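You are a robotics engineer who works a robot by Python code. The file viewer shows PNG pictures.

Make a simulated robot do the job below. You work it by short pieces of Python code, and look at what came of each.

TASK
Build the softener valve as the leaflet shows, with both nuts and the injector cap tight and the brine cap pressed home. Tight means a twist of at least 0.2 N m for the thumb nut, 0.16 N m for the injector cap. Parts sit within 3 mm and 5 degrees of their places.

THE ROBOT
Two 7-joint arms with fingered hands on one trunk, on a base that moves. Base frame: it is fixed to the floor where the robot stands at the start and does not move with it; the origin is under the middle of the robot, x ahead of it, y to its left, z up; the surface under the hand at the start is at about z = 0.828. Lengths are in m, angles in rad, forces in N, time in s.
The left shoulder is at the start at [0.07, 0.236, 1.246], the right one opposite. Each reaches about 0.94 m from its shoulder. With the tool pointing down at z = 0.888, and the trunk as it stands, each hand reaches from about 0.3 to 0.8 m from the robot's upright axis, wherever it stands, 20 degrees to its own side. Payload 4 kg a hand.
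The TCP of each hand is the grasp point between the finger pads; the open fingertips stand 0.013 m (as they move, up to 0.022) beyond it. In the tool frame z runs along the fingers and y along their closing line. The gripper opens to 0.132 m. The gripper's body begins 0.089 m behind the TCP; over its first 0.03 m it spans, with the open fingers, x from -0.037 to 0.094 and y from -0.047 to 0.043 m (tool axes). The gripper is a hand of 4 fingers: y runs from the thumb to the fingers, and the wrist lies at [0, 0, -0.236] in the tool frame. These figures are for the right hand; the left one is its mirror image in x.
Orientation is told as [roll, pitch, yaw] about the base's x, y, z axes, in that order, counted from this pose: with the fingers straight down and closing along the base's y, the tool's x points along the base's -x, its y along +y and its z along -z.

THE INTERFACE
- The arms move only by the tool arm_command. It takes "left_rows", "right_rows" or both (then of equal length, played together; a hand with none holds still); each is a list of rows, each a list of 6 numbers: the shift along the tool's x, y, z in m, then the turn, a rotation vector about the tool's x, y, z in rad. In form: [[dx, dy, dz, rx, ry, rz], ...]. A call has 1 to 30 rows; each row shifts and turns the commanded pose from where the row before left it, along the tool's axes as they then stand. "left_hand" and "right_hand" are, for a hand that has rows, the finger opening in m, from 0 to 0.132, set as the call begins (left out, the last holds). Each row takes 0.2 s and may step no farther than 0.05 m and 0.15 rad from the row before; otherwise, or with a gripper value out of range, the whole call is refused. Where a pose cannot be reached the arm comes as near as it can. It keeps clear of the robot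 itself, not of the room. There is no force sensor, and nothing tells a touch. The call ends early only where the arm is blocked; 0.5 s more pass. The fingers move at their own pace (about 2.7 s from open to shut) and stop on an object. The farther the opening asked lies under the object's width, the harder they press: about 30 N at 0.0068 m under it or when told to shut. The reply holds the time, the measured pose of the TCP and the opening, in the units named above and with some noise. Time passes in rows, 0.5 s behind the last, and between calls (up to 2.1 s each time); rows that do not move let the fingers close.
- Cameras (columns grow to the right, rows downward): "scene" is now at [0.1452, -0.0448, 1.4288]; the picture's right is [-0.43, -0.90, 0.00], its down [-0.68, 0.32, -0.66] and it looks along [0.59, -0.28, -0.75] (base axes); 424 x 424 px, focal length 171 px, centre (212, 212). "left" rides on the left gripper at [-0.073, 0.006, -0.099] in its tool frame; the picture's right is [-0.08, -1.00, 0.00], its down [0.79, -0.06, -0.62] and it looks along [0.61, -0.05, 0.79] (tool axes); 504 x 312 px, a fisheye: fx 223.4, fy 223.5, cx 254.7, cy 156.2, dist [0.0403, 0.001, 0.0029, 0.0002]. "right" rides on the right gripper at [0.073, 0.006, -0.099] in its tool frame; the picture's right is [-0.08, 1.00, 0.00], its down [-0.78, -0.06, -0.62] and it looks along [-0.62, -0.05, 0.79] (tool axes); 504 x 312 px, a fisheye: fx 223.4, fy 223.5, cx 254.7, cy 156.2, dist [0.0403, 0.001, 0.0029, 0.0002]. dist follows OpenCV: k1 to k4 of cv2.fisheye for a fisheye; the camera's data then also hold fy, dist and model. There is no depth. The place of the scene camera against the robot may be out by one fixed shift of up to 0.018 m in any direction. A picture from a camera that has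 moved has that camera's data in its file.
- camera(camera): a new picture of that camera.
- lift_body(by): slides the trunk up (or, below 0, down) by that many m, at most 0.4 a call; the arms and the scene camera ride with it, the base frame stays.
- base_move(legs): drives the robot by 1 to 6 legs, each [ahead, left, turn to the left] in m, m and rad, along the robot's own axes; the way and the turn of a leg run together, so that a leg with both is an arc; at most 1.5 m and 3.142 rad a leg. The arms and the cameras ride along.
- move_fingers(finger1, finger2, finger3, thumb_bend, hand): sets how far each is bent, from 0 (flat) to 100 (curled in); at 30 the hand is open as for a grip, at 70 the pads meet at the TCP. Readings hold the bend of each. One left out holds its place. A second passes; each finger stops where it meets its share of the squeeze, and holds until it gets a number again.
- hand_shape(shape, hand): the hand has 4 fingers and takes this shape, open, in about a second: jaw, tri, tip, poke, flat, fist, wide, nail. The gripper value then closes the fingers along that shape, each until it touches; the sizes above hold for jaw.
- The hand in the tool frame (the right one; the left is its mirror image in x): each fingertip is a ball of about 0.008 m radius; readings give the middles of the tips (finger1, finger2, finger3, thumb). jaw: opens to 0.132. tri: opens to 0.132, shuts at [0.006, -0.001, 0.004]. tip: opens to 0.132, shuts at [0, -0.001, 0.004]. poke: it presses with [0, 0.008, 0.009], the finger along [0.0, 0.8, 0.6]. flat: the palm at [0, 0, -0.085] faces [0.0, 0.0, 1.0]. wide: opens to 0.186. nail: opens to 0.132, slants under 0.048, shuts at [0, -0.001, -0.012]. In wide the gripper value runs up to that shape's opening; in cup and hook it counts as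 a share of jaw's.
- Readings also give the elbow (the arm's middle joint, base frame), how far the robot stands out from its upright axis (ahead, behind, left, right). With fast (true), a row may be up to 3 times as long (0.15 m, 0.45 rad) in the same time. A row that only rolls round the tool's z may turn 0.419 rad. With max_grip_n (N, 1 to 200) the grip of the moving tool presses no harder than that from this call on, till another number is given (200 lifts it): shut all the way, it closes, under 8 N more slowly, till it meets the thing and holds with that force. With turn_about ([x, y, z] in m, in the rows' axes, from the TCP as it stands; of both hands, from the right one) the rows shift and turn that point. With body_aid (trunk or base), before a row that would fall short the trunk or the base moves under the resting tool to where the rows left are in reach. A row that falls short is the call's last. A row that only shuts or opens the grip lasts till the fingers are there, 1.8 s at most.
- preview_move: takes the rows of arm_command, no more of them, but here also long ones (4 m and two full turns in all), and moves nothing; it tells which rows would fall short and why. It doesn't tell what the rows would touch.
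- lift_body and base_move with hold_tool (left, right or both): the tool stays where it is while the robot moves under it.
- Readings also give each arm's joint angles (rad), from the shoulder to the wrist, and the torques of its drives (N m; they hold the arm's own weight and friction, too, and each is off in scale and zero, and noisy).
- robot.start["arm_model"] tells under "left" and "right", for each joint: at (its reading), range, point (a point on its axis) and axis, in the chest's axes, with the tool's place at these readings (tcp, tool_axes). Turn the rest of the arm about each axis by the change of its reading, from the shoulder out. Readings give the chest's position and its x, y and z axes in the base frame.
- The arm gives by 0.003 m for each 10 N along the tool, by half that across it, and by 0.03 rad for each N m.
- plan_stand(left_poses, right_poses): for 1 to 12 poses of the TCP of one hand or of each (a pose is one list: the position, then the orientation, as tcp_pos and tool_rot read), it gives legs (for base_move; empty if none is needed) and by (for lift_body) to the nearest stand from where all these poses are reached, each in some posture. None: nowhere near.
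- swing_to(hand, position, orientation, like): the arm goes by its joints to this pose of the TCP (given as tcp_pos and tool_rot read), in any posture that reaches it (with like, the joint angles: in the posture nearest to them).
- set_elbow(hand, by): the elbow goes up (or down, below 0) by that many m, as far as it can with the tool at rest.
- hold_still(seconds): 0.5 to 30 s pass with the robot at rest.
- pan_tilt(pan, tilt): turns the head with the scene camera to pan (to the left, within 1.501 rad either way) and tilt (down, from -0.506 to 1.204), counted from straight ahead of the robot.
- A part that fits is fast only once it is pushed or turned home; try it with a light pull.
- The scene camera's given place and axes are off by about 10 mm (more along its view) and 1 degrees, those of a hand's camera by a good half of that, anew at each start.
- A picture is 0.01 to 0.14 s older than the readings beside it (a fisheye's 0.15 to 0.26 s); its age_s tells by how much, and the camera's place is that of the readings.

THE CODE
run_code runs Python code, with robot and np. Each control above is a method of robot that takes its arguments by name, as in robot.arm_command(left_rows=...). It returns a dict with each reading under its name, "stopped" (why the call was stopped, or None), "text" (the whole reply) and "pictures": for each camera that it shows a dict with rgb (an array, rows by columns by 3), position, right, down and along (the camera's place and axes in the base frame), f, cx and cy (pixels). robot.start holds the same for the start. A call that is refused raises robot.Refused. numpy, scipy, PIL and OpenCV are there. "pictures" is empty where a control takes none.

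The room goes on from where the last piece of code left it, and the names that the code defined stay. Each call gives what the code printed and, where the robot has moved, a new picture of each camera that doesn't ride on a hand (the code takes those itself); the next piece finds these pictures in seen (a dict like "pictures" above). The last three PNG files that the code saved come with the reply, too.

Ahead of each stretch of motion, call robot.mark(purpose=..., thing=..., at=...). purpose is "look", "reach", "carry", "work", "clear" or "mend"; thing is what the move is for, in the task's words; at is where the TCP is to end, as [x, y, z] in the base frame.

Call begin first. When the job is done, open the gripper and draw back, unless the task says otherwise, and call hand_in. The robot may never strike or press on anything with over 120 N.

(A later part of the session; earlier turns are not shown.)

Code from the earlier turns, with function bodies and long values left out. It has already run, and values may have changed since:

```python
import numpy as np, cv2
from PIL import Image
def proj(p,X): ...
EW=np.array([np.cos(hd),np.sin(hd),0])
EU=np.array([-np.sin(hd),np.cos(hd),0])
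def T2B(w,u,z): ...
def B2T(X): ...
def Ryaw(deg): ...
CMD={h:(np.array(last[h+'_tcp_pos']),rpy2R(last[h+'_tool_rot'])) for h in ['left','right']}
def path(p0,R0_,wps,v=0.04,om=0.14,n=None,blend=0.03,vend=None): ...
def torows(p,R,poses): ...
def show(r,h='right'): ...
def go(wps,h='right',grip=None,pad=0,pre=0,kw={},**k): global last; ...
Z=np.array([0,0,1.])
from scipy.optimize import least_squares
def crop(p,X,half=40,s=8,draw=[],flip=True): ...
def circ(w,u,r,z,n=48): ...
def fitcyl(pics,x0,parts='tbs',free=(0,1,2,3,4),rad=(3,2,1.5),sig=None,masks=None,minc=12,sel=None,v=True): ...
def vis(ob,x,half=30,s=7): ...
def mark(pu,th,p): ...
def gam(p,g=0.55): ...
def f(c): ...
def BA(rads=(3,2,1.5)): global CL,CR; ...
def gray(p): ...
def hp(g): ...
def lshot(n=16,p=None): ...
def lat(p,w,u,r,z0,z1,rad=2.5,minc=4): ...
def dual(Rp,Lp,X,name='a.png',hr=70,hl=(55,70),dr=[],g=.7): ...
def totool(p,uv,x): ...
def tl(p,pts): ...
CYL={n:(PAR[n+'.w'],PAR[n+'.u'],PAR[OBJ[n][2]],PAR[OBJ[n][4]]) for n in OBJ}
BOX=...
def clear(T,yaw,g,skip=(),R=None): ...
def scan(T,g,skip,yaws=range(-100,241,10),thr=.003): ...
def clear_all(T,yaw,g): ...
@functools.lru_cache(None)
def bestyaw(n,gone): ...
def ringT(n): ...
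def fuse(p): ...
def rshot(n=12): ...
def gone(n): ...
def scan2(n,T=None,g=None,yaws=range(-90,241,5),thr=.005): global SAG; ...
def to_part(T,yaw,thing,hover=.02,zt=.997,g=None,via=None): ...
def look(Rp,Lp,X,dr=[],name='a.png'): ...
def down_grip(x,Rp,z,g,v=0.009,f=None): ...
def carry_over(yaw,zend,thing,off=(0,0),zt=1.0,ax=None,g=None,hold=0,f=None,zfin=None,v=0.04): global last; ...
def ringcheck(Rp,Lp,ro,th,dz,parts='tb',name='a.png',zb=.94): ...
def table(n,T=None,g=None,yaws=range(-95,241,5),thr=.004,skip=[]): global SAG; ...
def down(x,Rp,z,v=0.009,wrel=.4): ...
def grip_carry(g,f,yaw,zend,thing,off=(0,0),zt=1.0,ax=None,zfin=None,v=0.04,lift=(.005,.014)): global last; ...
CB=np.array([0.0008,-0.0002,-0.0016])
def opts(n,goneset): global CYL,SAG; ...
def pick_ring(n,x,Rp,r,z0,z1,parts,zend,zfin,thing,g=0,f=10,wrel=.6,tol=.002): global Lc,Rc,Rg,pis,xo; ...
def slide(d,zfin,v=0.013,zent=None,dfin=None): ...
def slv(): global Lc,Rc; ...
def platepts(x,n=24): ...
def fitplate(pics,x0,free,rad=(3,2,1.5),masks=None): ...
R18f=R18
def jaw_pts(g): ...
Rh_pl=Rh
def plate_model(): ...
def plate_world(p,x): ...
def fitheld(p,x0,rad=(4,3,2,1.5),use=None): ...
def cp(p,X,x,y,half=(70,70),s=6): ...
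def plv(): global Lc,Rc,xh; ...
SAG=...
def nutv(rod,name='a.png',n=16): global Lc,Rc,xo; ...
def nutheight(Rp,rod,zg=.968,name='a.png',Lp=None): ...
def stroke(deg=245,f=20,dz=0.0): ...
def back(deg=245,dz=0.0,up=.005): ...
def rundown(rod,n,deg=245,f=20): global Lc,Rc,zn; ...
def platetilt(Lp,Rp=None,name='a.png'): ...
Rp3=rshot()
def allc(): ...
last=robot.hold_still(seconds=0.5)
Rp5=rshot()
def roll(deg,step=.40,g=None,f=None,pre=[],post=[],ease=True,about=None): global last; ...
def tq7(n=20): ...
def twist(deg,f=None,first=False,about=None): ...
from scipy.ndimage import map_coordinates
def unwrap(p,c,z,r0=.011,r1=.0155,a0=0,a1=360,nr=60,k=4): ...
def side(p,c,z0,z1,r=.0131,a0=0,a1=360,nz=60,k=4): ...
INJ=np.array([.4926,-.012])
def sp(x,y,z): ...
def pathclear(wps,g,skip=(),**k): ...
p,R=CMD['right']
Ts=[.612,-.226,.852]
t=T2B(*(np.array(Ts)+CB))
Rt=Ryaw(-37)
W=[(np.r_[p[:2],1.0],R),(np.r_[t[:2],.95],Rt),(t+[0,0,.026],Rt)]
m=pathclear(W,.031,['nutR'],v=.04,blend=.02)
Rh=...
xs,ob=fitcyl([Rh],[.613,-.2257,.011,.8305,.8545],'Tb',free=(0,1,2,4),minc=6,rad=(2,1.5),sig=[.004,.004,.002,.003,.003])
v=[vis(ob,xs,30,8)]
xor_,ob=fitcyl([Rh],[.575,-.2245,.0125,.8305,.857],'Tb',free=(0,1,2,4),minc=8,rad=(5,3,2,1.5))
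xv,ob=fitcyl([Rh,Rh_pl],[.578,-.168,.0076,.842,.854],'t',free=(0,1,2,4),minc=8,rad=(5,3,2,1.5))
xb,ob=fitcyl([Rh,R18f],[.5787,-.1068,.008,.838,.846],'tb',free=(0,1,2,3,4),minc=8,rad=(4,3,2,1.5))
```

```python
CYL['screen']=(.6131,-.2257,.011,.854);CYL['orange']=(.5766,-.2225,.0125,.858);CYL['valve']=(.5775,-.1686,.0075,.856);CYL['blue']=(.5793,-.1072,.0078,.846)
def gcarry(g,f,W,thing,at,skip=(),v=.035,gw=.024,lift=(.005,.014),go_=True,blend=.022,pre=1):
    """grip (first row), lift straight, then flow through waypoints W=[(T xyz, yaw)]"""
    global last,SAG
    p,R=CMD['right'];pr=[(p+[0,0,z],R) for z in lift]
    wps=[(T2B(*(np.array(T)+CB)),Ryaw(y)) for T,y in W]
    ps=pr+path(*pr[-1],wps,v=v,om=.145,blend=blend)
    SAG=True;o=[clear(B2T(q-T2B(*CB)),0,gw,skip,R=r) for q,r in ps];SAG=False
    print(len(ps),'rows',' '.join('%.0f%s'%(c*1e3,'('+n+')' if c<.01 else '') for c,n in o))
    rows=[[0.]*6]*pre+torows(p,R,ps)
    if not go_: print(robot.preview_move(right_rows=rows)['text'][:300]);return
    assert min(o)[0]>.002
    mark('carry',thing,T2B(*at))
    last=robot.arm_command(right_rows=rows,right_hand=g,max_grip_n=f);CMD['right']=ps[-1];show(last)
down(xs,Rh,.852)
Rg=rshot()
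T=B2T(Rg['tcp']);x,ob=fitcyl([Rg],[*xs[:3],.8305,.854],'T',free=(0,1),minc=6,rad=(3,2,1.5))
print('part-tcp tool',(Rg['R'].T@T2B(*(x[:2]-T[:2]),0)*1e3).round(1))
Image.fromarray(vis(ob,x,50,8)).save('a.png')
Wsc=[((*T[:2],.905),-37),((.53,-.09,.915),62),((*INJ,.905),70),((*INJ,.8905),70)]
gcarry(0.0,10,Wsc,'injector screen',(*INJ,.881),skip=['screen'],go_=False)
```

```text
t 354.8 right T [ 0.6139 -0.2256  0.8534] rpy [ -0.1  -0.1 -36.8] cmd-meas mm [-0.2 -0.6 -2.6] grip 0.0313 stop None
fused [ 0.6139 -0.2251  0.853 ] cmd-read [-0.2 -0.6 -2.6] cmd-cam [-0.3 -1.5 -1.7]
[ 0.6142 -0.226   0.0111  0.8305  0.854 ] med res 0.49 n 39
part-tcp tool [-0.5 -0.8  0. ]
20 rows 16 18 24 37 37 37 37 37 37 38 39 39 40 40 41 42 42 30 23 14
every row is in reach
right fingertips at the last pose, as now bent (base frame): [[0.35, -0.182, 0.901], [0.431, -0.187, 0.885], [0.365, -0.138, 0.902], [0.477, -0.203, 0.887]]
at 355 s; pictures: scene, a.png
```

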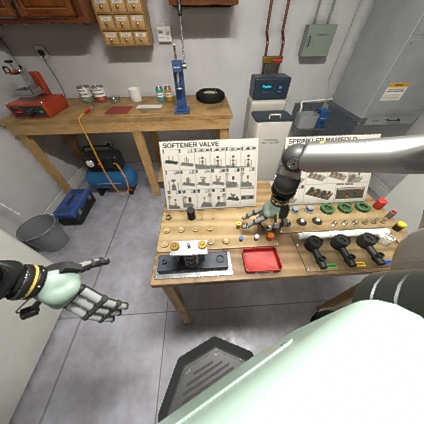

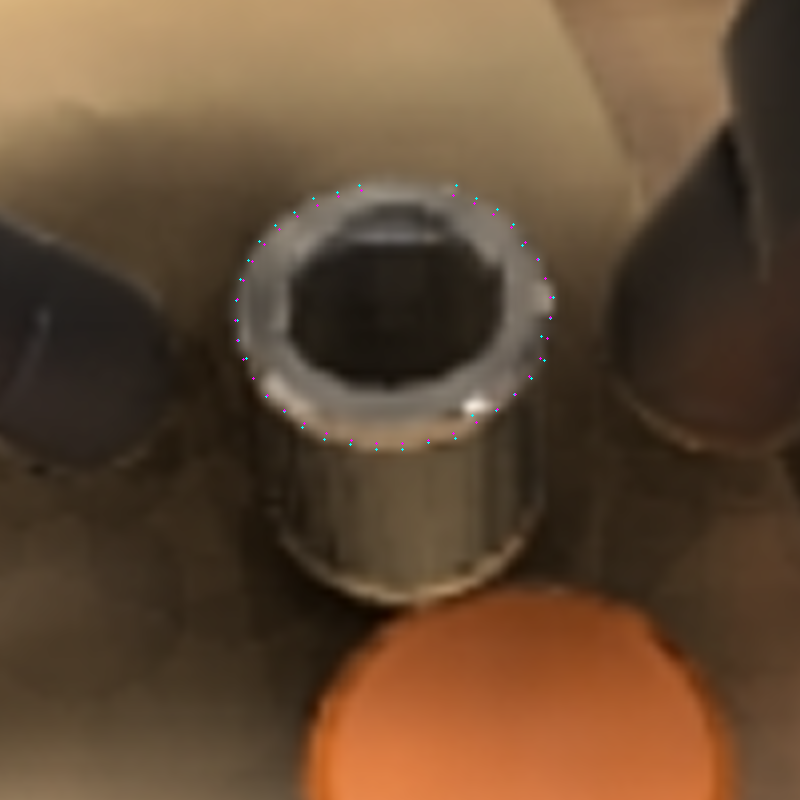

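```python
gcarry(0.0,10,Wsc,'injector screen',(*INJ,.882),skip=['screen'])
gone('screen')
Rc=rshot(20);Lc=lshot(20);T=B2T(Rc['tcp']);zt=T[2]+.001
x,ob=fitcyl([Rc],[*T[:2],.0111,zt-.0235,zt],'Tb',free=(0,1),minc=5,rad=(3,2,1.5))
print('part-tcp tool',(Rc['R'].T@T2B(*(x[:2]-T[:2]),0)*1e3).round(1),last['right_fingertips'])
dr=[(circ(*x[:3],x[4]),(255,0,255)),(circ(*x[:3],x[3]),(255,0,255)),(circ(*INJ,.0114,.865),(0,255,255)),(circ(*INJ,.0135,.865),(0,255,255))]
Image.fromarray(np.hstack([crop(gam(Rc,.5),T2B(*INJ,.875),(40,44),10,dr),crop(gam(Lc,.6),T2B(*INJ,.875),(17,22),20,dr)])).save('a.png')
```

```text
20 rows 16 18 24 37 37 37 37 37 37 38 39 39 40 40 41 42 42 30 23 14
t 361.1 right T [ 0.4935 -0.0121  0.8908] rpy [-0.1 -0.1 70. ] cmd-meas mm [-0.1 -0.1 -2.3] grip 0.0182 stop None
fused [ 0.4934 -0.0121  0.8907] cmd-read [-0.1 -0.1 -2.3] cmd-cam [ 0.1 -0.1 -2. ]
left align 0.929 [ 1.69 -0.71]
[ 0.4941 -0.0112  0.0111  0.8682  0.8917] med res 0.29 n 51
part-tcp tool [-0.8 -0.7  0. ] [[0.0229, 0.0779, 0.0045], [0.0004, 0.0153, 0.0052], [-0.023, 0.0785, 0.0039], [0.0002, -0.0174, 0.003]]
at 361 s; pictures: scene, a.png
```

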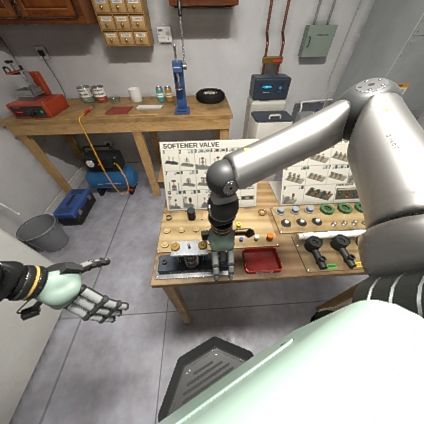

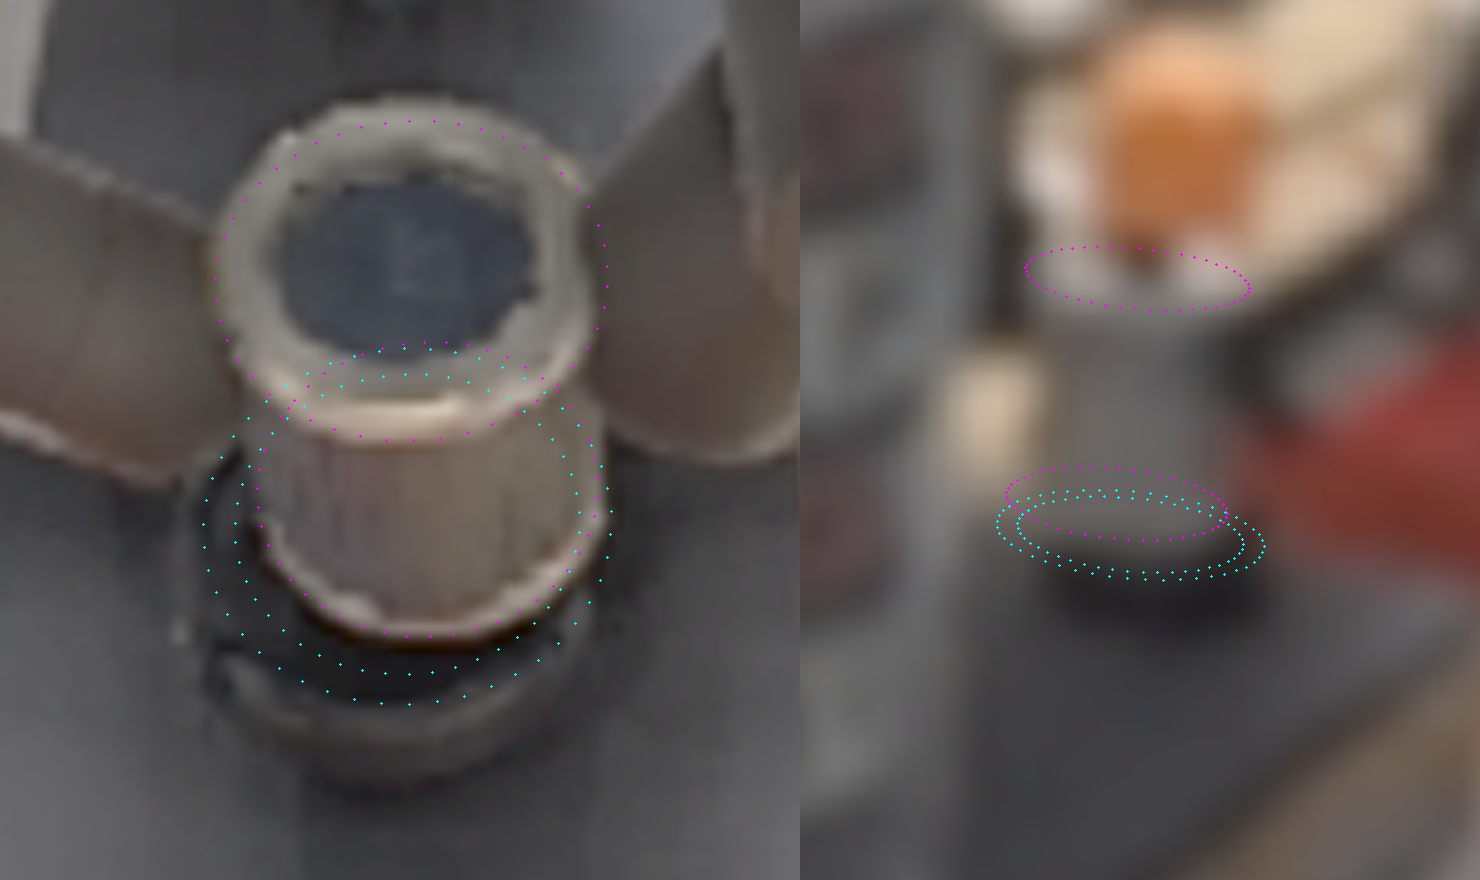

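```python
G=gam(Rc,.5)
xa,ob=fitcyl([G],[.491,-.0143,.0114,.859,.865],'i',free=(0,1,2),minc=4,rad=(2,1.5,1.2),sig=[.003,.003,.0004,1,1])
xb_,ob2=fitcyl([G],[.491,-.0143,.0135,.859,.865],'b',free=(0,1,2),minc=3,rad=(2,1.5,1.2),sig=[.003,.003,.0004,1,1])
xs2,ob3=fitcyl([G],[.4941,-.0112,.0111,.8682,.8922],'Tb',free=(0,1,2,3,4),minc=4,rad=(2,1.5,1.2),sig=[.003,.003,.0004,.001,.001])
print('left lat: screen',lat(Lc,*xs2[:2],.0105,.872,.884),'socket',lat(Lc,.491,-.0143,.0135,.860,.864))
dr=[(circ(*xs2[:3],xs2[4]),(255,0,255)),(circ(*xs2[:3],xs2[3]),(255,0,255)),(circ(*xa[:3],.865),(0,255,255)),(circ(*xb_[:3],.859),(0,255,0)),(circ(*xb_[:3],.865),(0,255,0))]
G2=dict(G);G2['rgb']=np.clip((G['rgb'].astype(float)-20)*2,0,255).astype(np.uint8)
L2_=gam(Lc,.6);L2_['rgb']=np.clip((L2_['rgb'].astype(float)-20)*1.8,0,255).astype(np.uint8)
Image.fromarray(np.hstack([crop(G2,T2B(*INJ,.875),(40,44),10,dr),crop(L2_,T2B(*INJ,.875),(17,22),20,dr)])).save('a.png')
```

```text
[ 0.4904 -0.0142  0.0114  0.859   0.865 ] med res 0.09 n 17
[ 0.4907 -0.0142  0.014   0.859   0.865 ] med res 0.05 n 19
[ 0.4942 -0.011   0.0115  0.868   0.8926] med res 0.19 n 61
left lat: screen (np.float64(0.0007444821967356117), np.float64(0.00873302514746747), array([0.92569115, 0.37828017])) socket (np.float64(-0.00015242129552697184), np.float64(0.011495874689099959), array([0.92936658, 0.36915817]))
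at 361 s; pictures: a.png
```

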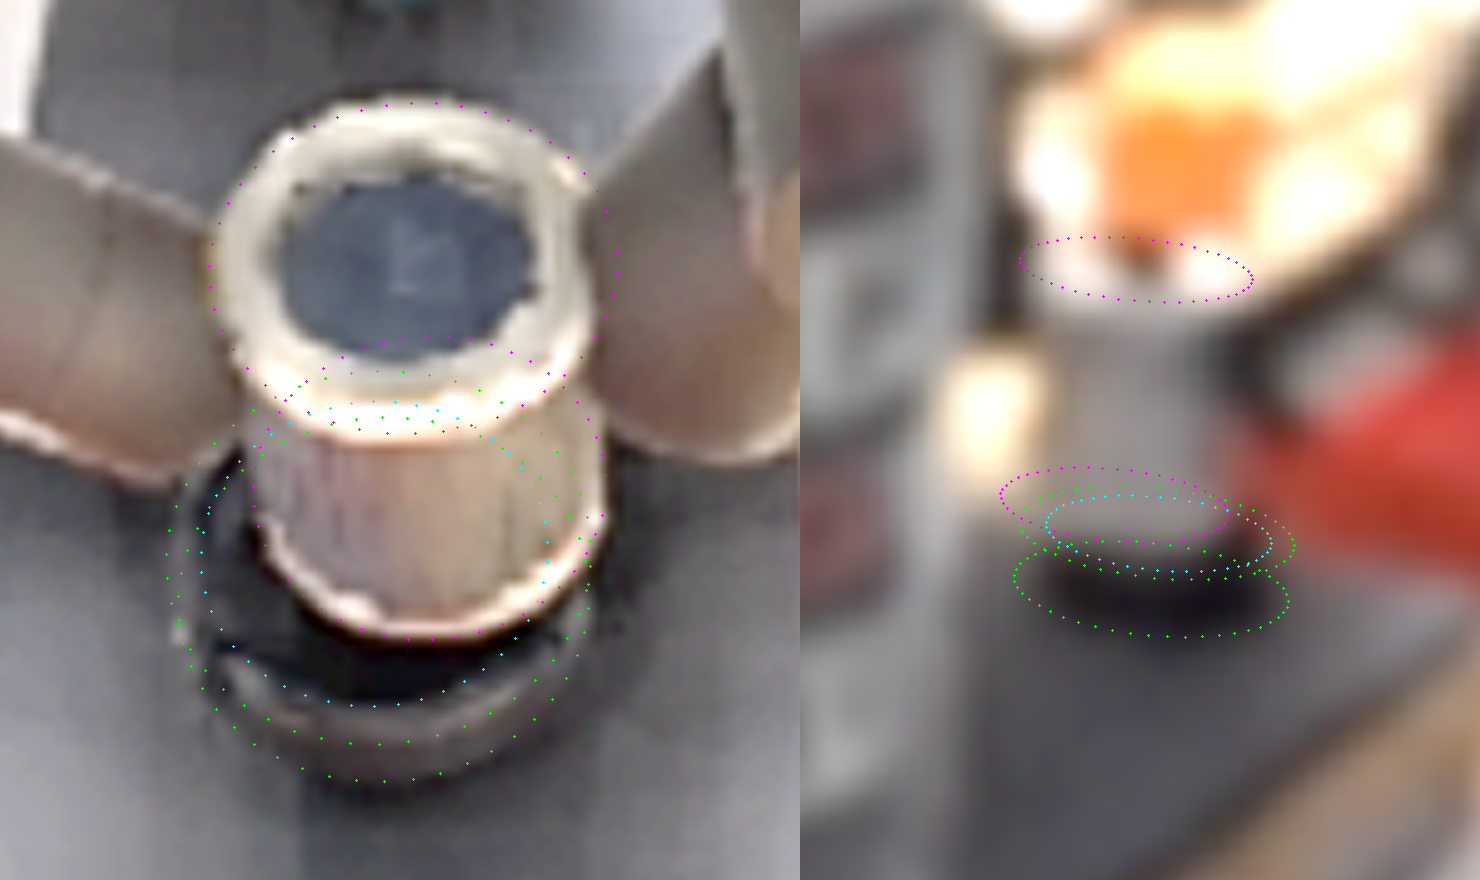

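```python
INJ=np.array([.4906,-.0141]);CYL['inj']=(*INJ,.014,.865)
def nudge(dw,du,dz,n=None,v=.004,g=None,f=None):
    p,R=CMD['right'];go([(p+T2B(dw,du,dz),R)],n=n,v=v,grip=g,kw={} if f is None else dict(max_grip_n=f))
def view_inj(x,extra=[]):
    dr=[(circ(*x[:3],x[4]),(255,0,255)),(circ(*x[:3],x[3]),(255,0,255)),(circ(*INJ,.0114,.865),(0,255,255)),(circ(*INJ,.014,.859),(0,255,0))]+extra
    G2=gam(Rc,.5);G2['rgb']=np.clip((G2['rgb'].astype(float)-20)*1.5,0,255).astype(np.uint8)
    L2_=gam(Lc,.6);L2_['rgb']=np.clip((L2_['rgb'].astype(float)-20)*1.4,0,255).astype(np.uint8)
    X=T2B(*INJ,(x[3]+x[4])/2)
    Image.fromarray(np.hstack([crop(G2,X,(40,44),10,dr),crop(L2_,X,(17,22),20,dr)])).save('a.png')
nudge(-.0037,-.0029,-.0012,n=3)
Rc=rshot(20);Lc=lshot(20);T=B2T(Rc['tcp']);G=gam(Rc,.5)
xs2,ob3=fitcyl([G],[T[0]+.0008,T[1]+.001,.0114,T[2]-.0227,T[2]+.0019],'Tb',free=(0,1),minc=4,rad=(2,1.5,1.2))
xb_,ob2=fitcyl([G],[*INJ,.014,.859,.865],'b',free=(0,1),minc=3,rad=(2,1.5,1.2))
print('screen-socket',(xs2[:2]-xb_[:2])*1e3)
view_inj(xs2)
```

```text
t 362.0 right T [ 0.4883 -0.0156  0.8892] rpy [-0.1 -0.1 70. ] cmd-meas mm [ 1.4  0.5 -1.9] grip 0.0182 stop None
fused [ 0.4889 -0.0154  0.8891] cmd-read [ 1.4  0.5 -1.9] cmd-cam [ 0.2  0.1 -1.7]
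left align 0.92 [ 1.65 -0.74]
[ 0.4897 -0.0143  0.0114  0.8664  0.891 ] med res 0.22 n 57
[ 0.49   -0.0139  0.014   0.859   0.865 ] med res 0.22 n 17
screen-socket [-0.28966208 -0.45032893]
at 362 s; pictures: scene, a.png
```

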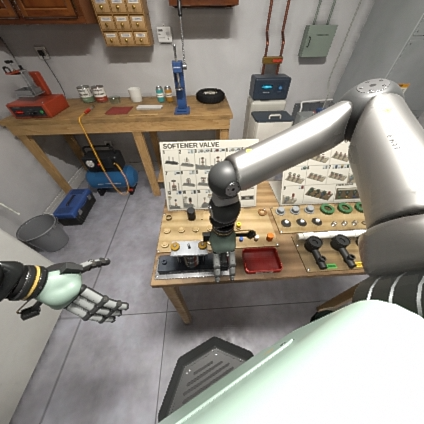

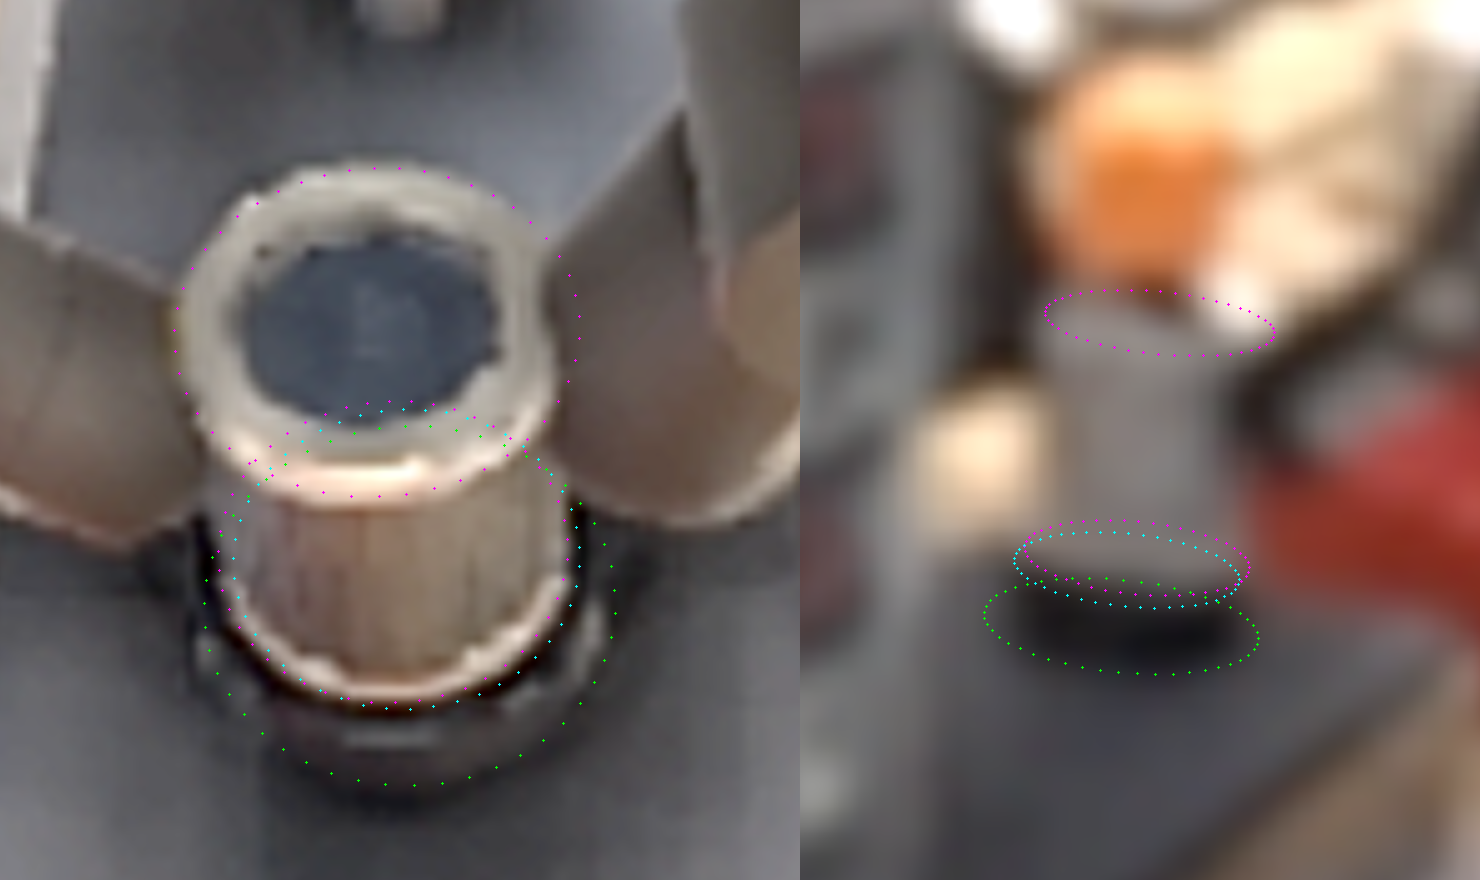

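```python
nudge(.0002,.0002,-.0078,v=.003)
Rc=rshot(20);Lc=lshot(20);T=B2T(Rc['tcp']);G=gam(Rc,.5)
xs2,ob3=fitcyl([G],[T[0]+.0008,T[1]+.001,.0114,T[2]-.0227,T[2]+.0019],'T',free=(0,1),minc=4,rad=(2,1.5,1.2))
print(last['right_fingertips'],last['right_joint torques'])
view_inj(xs2)
```

```text
t 363.3 right T [ 0.4908 -0.0143  0.8817] rpy [-0.1 -0.1 70. ] cmd-meas mm [-0.9 -0.6 -2.2] grip 0.0185 stop None
fused [ 0.4903 -0.0147  0.8818] cmd-read [-0.9 -0.6 -2.2] cmd-cam [ 0.2  0.3 -2.5]
left align 0.924 [ 1.61 -0.55]
[ 0.4914 -0.0137  0.0114  0.8591  0.8837] med res 0.28 n 22
[[0.0229, 0.0779, 0.0045], [-0.0001, 0.0142, 0.0038], [-0.023, 0.0785, 0.0039], [0.0002, -0.0174, 0.003]] [14.15, -1.67, 5.36, 0.83, -0.22, 0.25, 0.04]
at 363 s; pictures: scene, a.png
```

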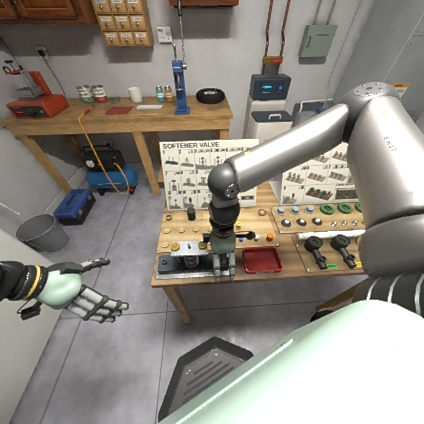

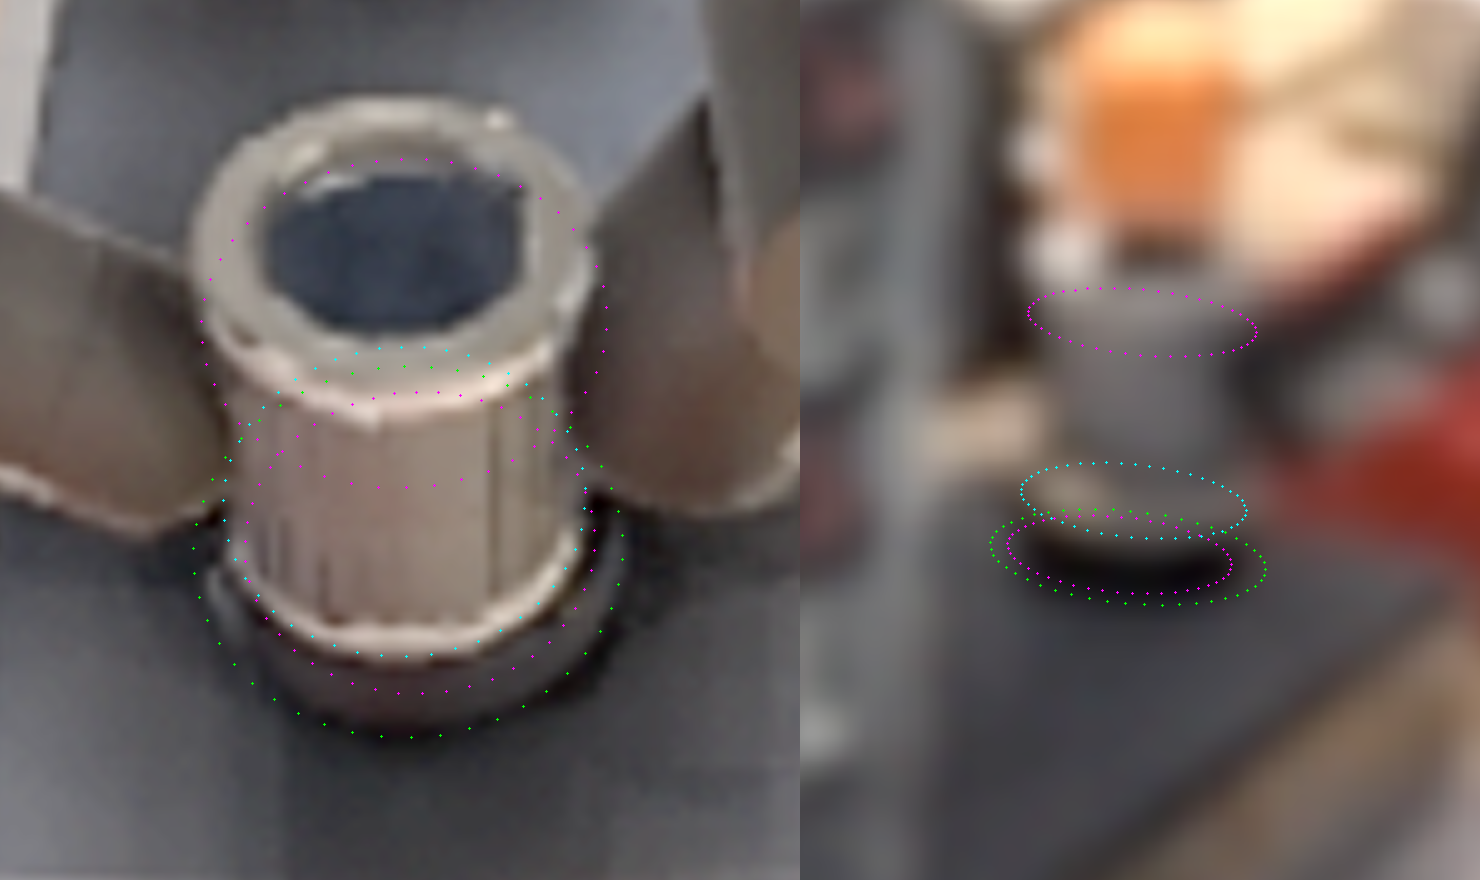

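```python
Rk=rshot(40);Lk=lshot(40)
def enh(p,g=.5,k=1.5,o=20):
    q=gam(p,g);q['rgb']=np.clip((q['rgb'].astype(float)-o)*k,0,255).astype(np.uint8);return q
Image.fromarray(crop(enh(Rk,.45,1.6,25),T2B(*INJ,.865),(30,22),24)).save('a.png')
Image.fromarray(crop(enh(Lk,.5,1.6,25),T2B(*INJ,.872),(22,20),24)).save('b.png')
Image.fromarray(crop(enh(R18f,.6,1.3,10),T2B(*INJ,.863),(36,32),14)).save('c.png')
```

```text
fused [ 0.4903 -0.0147  0.8818] cmd-read [-0.9 -0.6 -2.2] cmd-cam [ 0.2  0.3 -2.5]
left align 0.925 [ 1.61 -0.54]
at 363 s; pictures: a.png, b.png, c.png
```

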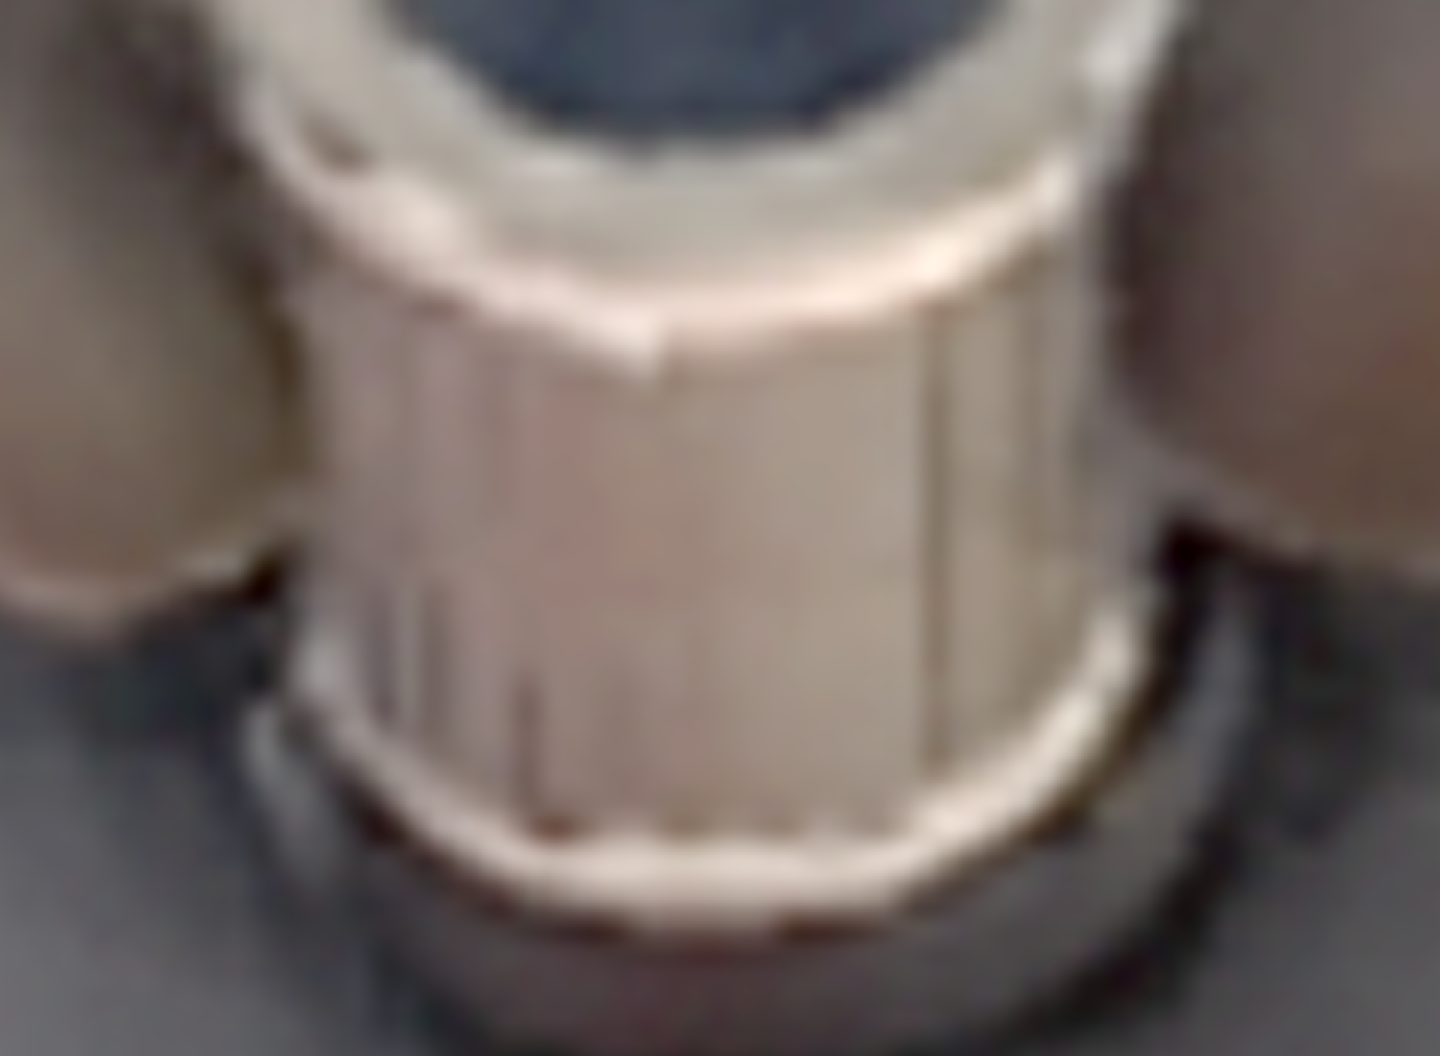

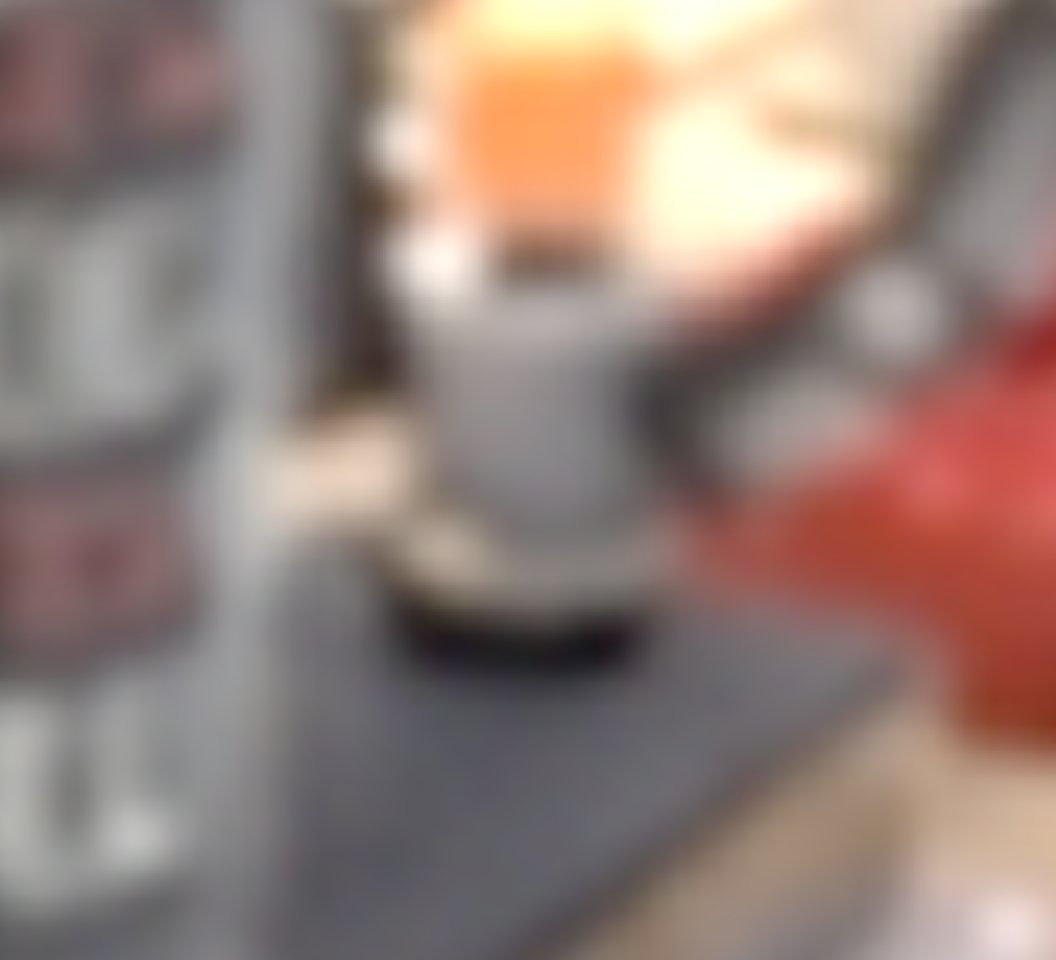

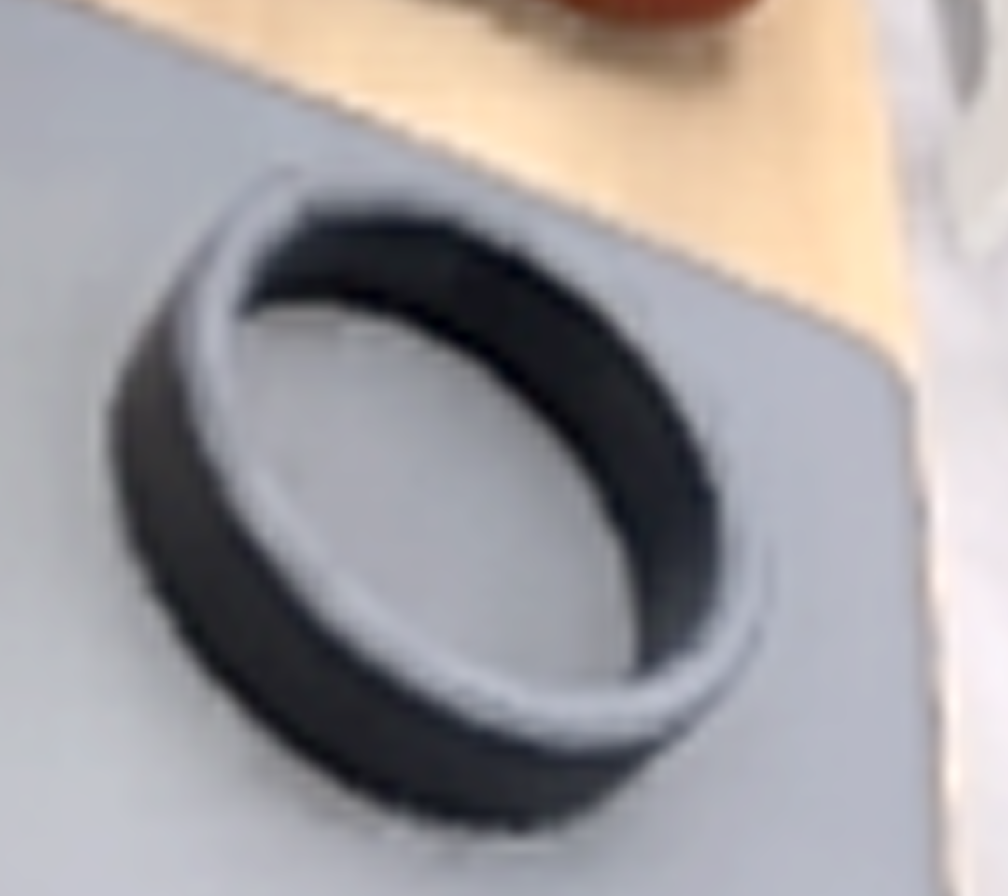

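```python
p,R=CMD['right'];mark('mend','injector screen',T2B(*INJ,.876))
go([(p+T2B(.0003,.0002,.0018),R),(p+T2B(.0009,.0006,.0014),R)],n=3,blend=0.0005)
Rk2=rshot(40)
Image.fromarray(np.hstack([crop(enh(q,.45,1.6,25),T2B(*INJ,.865),(28,26),14) for q in (Rk,Rk2)])).save('a.png')
print(last['right_fingertips'])
```

```text
t 364.0 right T [ 0.4909 -0.0146  0.882 ] rpy [ 0.1  0.  70.1] cmd-meas mm [-0.1  0.3 -1.1] grip 0.0185 stop None
fused [ 0.4904 -0.015   0.8821] cmd-read [-0.1  0.3 -1.1] cmd-cam [ 1.   1.2 -1.4]
[[0.0229, 0.0779, 0.0045], [-0.0002, 0.0148, 0.0036], [-0.023, 0.0785, 0.0039], [0.0002, -0.0174, 0.003]]
at 364 s; pictures: scene, a.png
```

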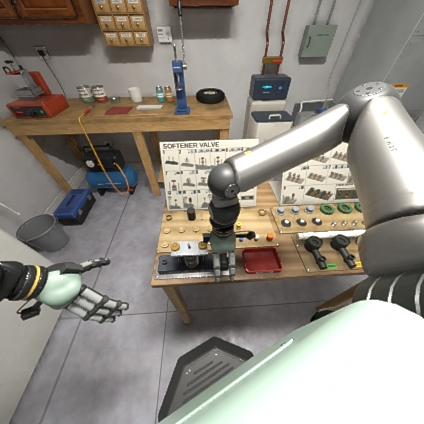

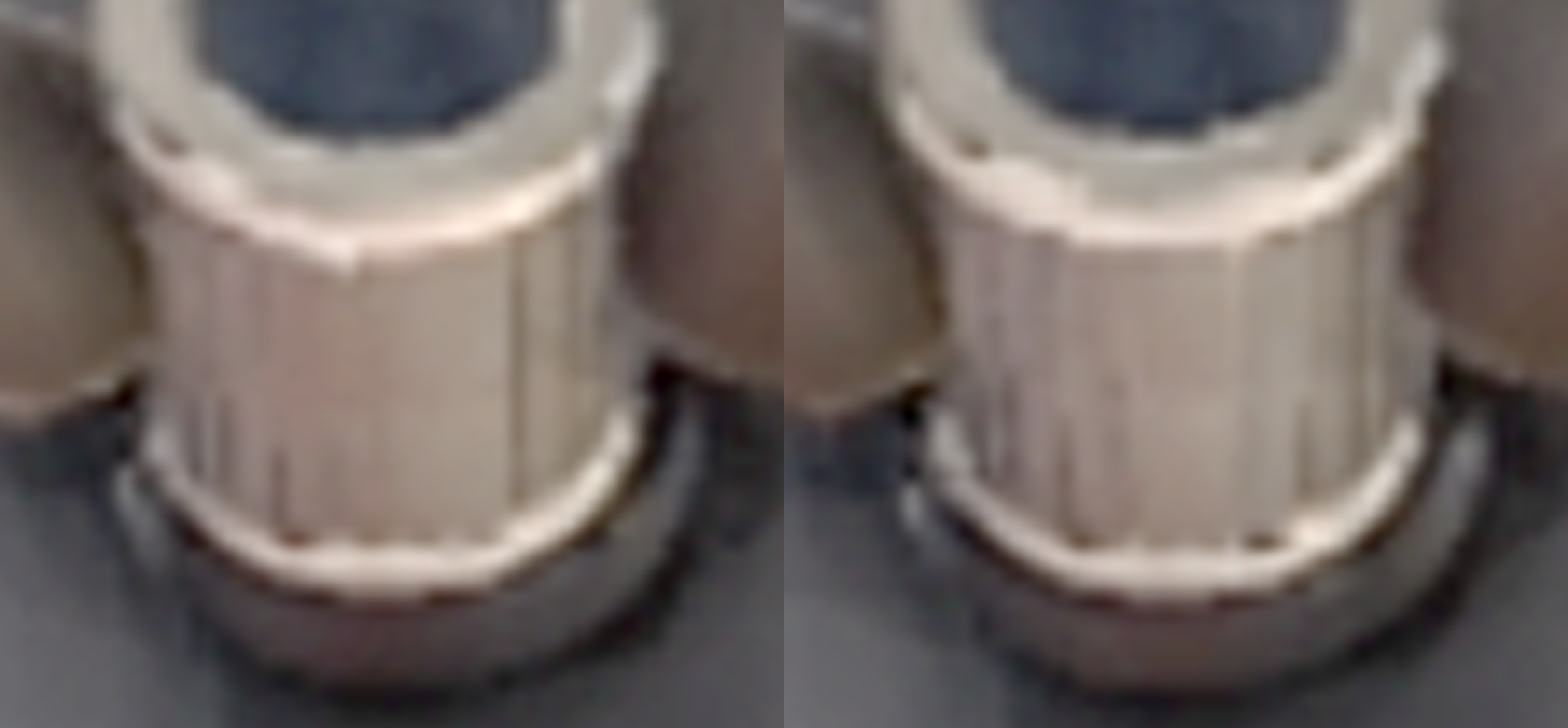

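```python
nudge(0,-.0001,.002,n=2)
Rk3=rshot(40)
Image.fromarray(np.hstack([crop(enh(q,.45,1.6,25),T2B(*INJ,.865),(28,26),14) for q in (Rk,Rk3)])).save('a.png')
print(last['right_fingertips'])
```

```text
t 364.8 right T [ 0.4897 -0.0156  0.885 ] rpy [-0.1 -0.1 70. ] cmd-meas mm [ 1.1  1.2 -2.1] grip 0.0184 stop None
fused [ 0.4902 -0.0155  0.8847] cmd-read [ 1.1  1.2 -2.1] cmd-cam [ 0.   1.1 -1.5]
[[0.0229, 0.0779, 0.0045], [-0.0002, 0.0148, 0.0036], [-0.023, 0.0785, 0.0039], [0.0002, -0.0174, 0.003]]
at 365 s; pictures: scene, a.png
```

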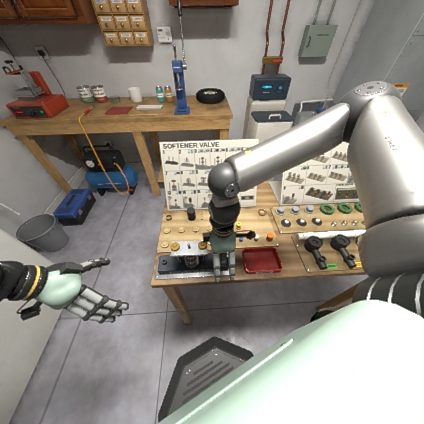

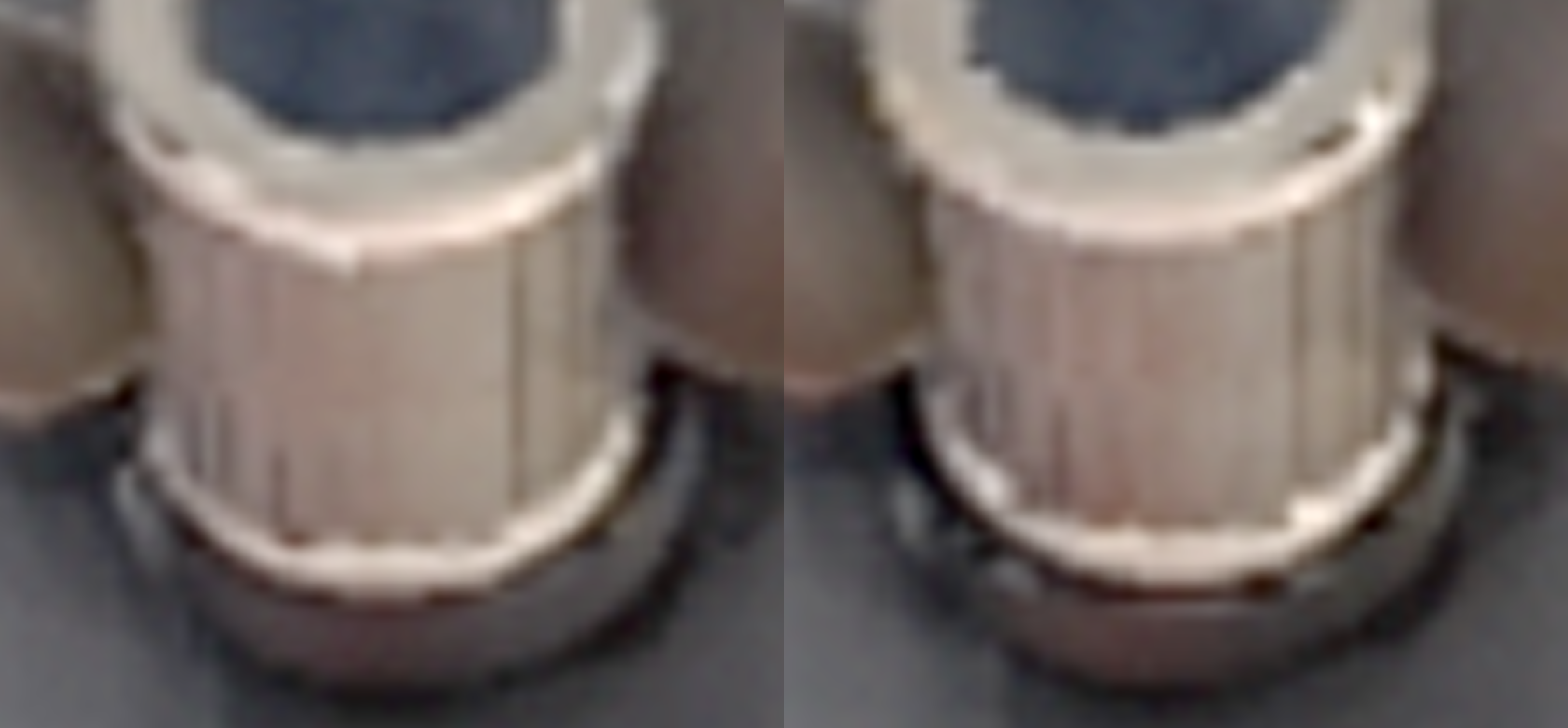

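```python
def arcfit(p,c,r,z,a0,a1,sign,rad=.0012,n=40,free_r=False):
    """fit a horizontal circle arc by the strongest radial brightness step (sign=-1: darker outward)"""
    g=p['rgb'].astype(float).mean(2);g=np.sqrt(g);A=np.radians(np.linspace(a0,a1,n));c=np.array(c,float)
    for it in range(3):
        rr=r+np.linspace(-rad,rad,49)
        P=np.stack([c[0]+rr[:,None]*np.cos(A),c[1]+rr[:,None]*np.sin(A),z+0*rr[:,None]*A],-1).reshape(-1,3)@np.stack([EW,EU,Z])
        uv=proj(p,P);I=map_coordinates(g,[uv[:,1],uv[:,0]],order=3).reshape(49,n)
        from scipy.ndimage import gaussian_filter
        D=sign*np.gradient(gaussian_filter(I,(1,1.2)),axis=0);k=D.argmax(0);d=rr[k]-r;wt=np.sqrt(D.max(0).clip(0)/D.max())*((k>0)&(k<48))
        M=np.stack([np.cos(A),np.sin(A)]+([np.ones(n)] if free_r else []),1)
        s=least_squares(lambda y:(M@y-d)*wt,np.zeros(M.shape[1]),loss='cauchy',f_scale=2e-4,x_scale=1e-3).x
        c=c+s[:2];r=r+(s[2] if free_r else 0)
    return np.r_[c,r]
for nm,q,zf,c0 in (('on rim',Rk,.865,(.4903,-.0143)),('lifted',Rk3,.8677,(.4903,-.015))):
    so=arcfit(q,INJ,.014,.859,215,325,+1);
    f=arcfit(q,c0,.0113,zf,190,350,-1);f2=arcfit(q,c0,.0113,zf,190,350,-1,free_r=True)
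    print(nm,'socket',so.round(4),'foot',f.round(4),f2.round(4),'diff',((f-so)*1e3).round(2)[:2])
    print('   rim outer',arcfit(q,INJ,.0138,.865,185,355,-1).round(4),'rim inner',arcfit(q,INJ,.0118,.865,185,355,+1,rad=.0008).round(4))
print('R18 inner',arcfit(R18f,(.4934,-.011),.0114,.866,0,360,+1,free_r=True,n=90).round(4))
print('screen on board: foot',arcfit(Rg,(.614,-.226),.0113,.8305,85,245,-1,free_r=True).round(4),'top',arcfit(Rg,(.614,-.226),.0113,.854,0,360,-1,free_r=True,n=90).round(4))
```

```text
on rim socket [ 0.4919 -0.015   0.014 ] foot [ 0.4907 -0.0145  0.0113] [ 0.4907 -0.014   0.0117] diff [-1.19  0.54]
   rim outer [ 0.4912 -0.0161  0.0138] rim inner [ 0.4907 -0.0153  0.0118]
lifted socket [ 0.4904 -0.0146  0.014 ] foot [ 0.4908 -0.0155  0.0113] [ 0.4907 -0.0151  0.0117] diff [ 0.35 -0.91]
   rim outer [ 0.4905 -0.0138  0.0138] rim inner [ 0.4911 -0.0148  0.0118]
R18 inner [ 0.4933 -0.0108  0.011 ]
screen on board: foot [ 0.6143 -0.226   0.0115] top [ 0.6142 -0.226   0.0114]
at 365 s; pictures: none, as the robot has not moved
```

```python
a=crop(gam(Rp5,.9),[504-1065/2.5+0,312-430/2.5],(60,60),7)
# straighten the leaflet onto its plane from several pictures
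def leaf(p,u0,u1,s0,s1,k=5000):
    U=np.arange(u1,u0,-1/k);Sx=np.arange(s1,s0,-1/k)
    P=np.stack([.770+Sx[:,None]*.621+0*U,U+0*Sx[:,None],.828+Sx[:,None]*.784+0*U],-1).reshape(-1,3)@np.stack([EW,EU,Z])
    uv=proj(p,P).reshape(len(Sx),len(U),2).astype(np.float32)
    return cv2.remap(p['rgb'],uv[...,0],uv[...,1],cv2.INTER_CUBIC)
ims=[leaf(q,.05,.22,0,.2,4000) for q in (Rp5,Rp3)]
Image.fromarray(np.hstack(ims)).save('a.png')
ims=[cv2.resize(leaf(globals()[n],-.2,.22,0,.3,1500),(480,340)) for n in ('R1','R2','R3','R4','R5','R6','R7','R8','R9')]
Image.fromarray(np.vstack([np.hstack(ims[i:i+3]) for i in (0,3,6)])).save('b.png')
```

```text
at 365 s; pictures: a.png, b.png
```

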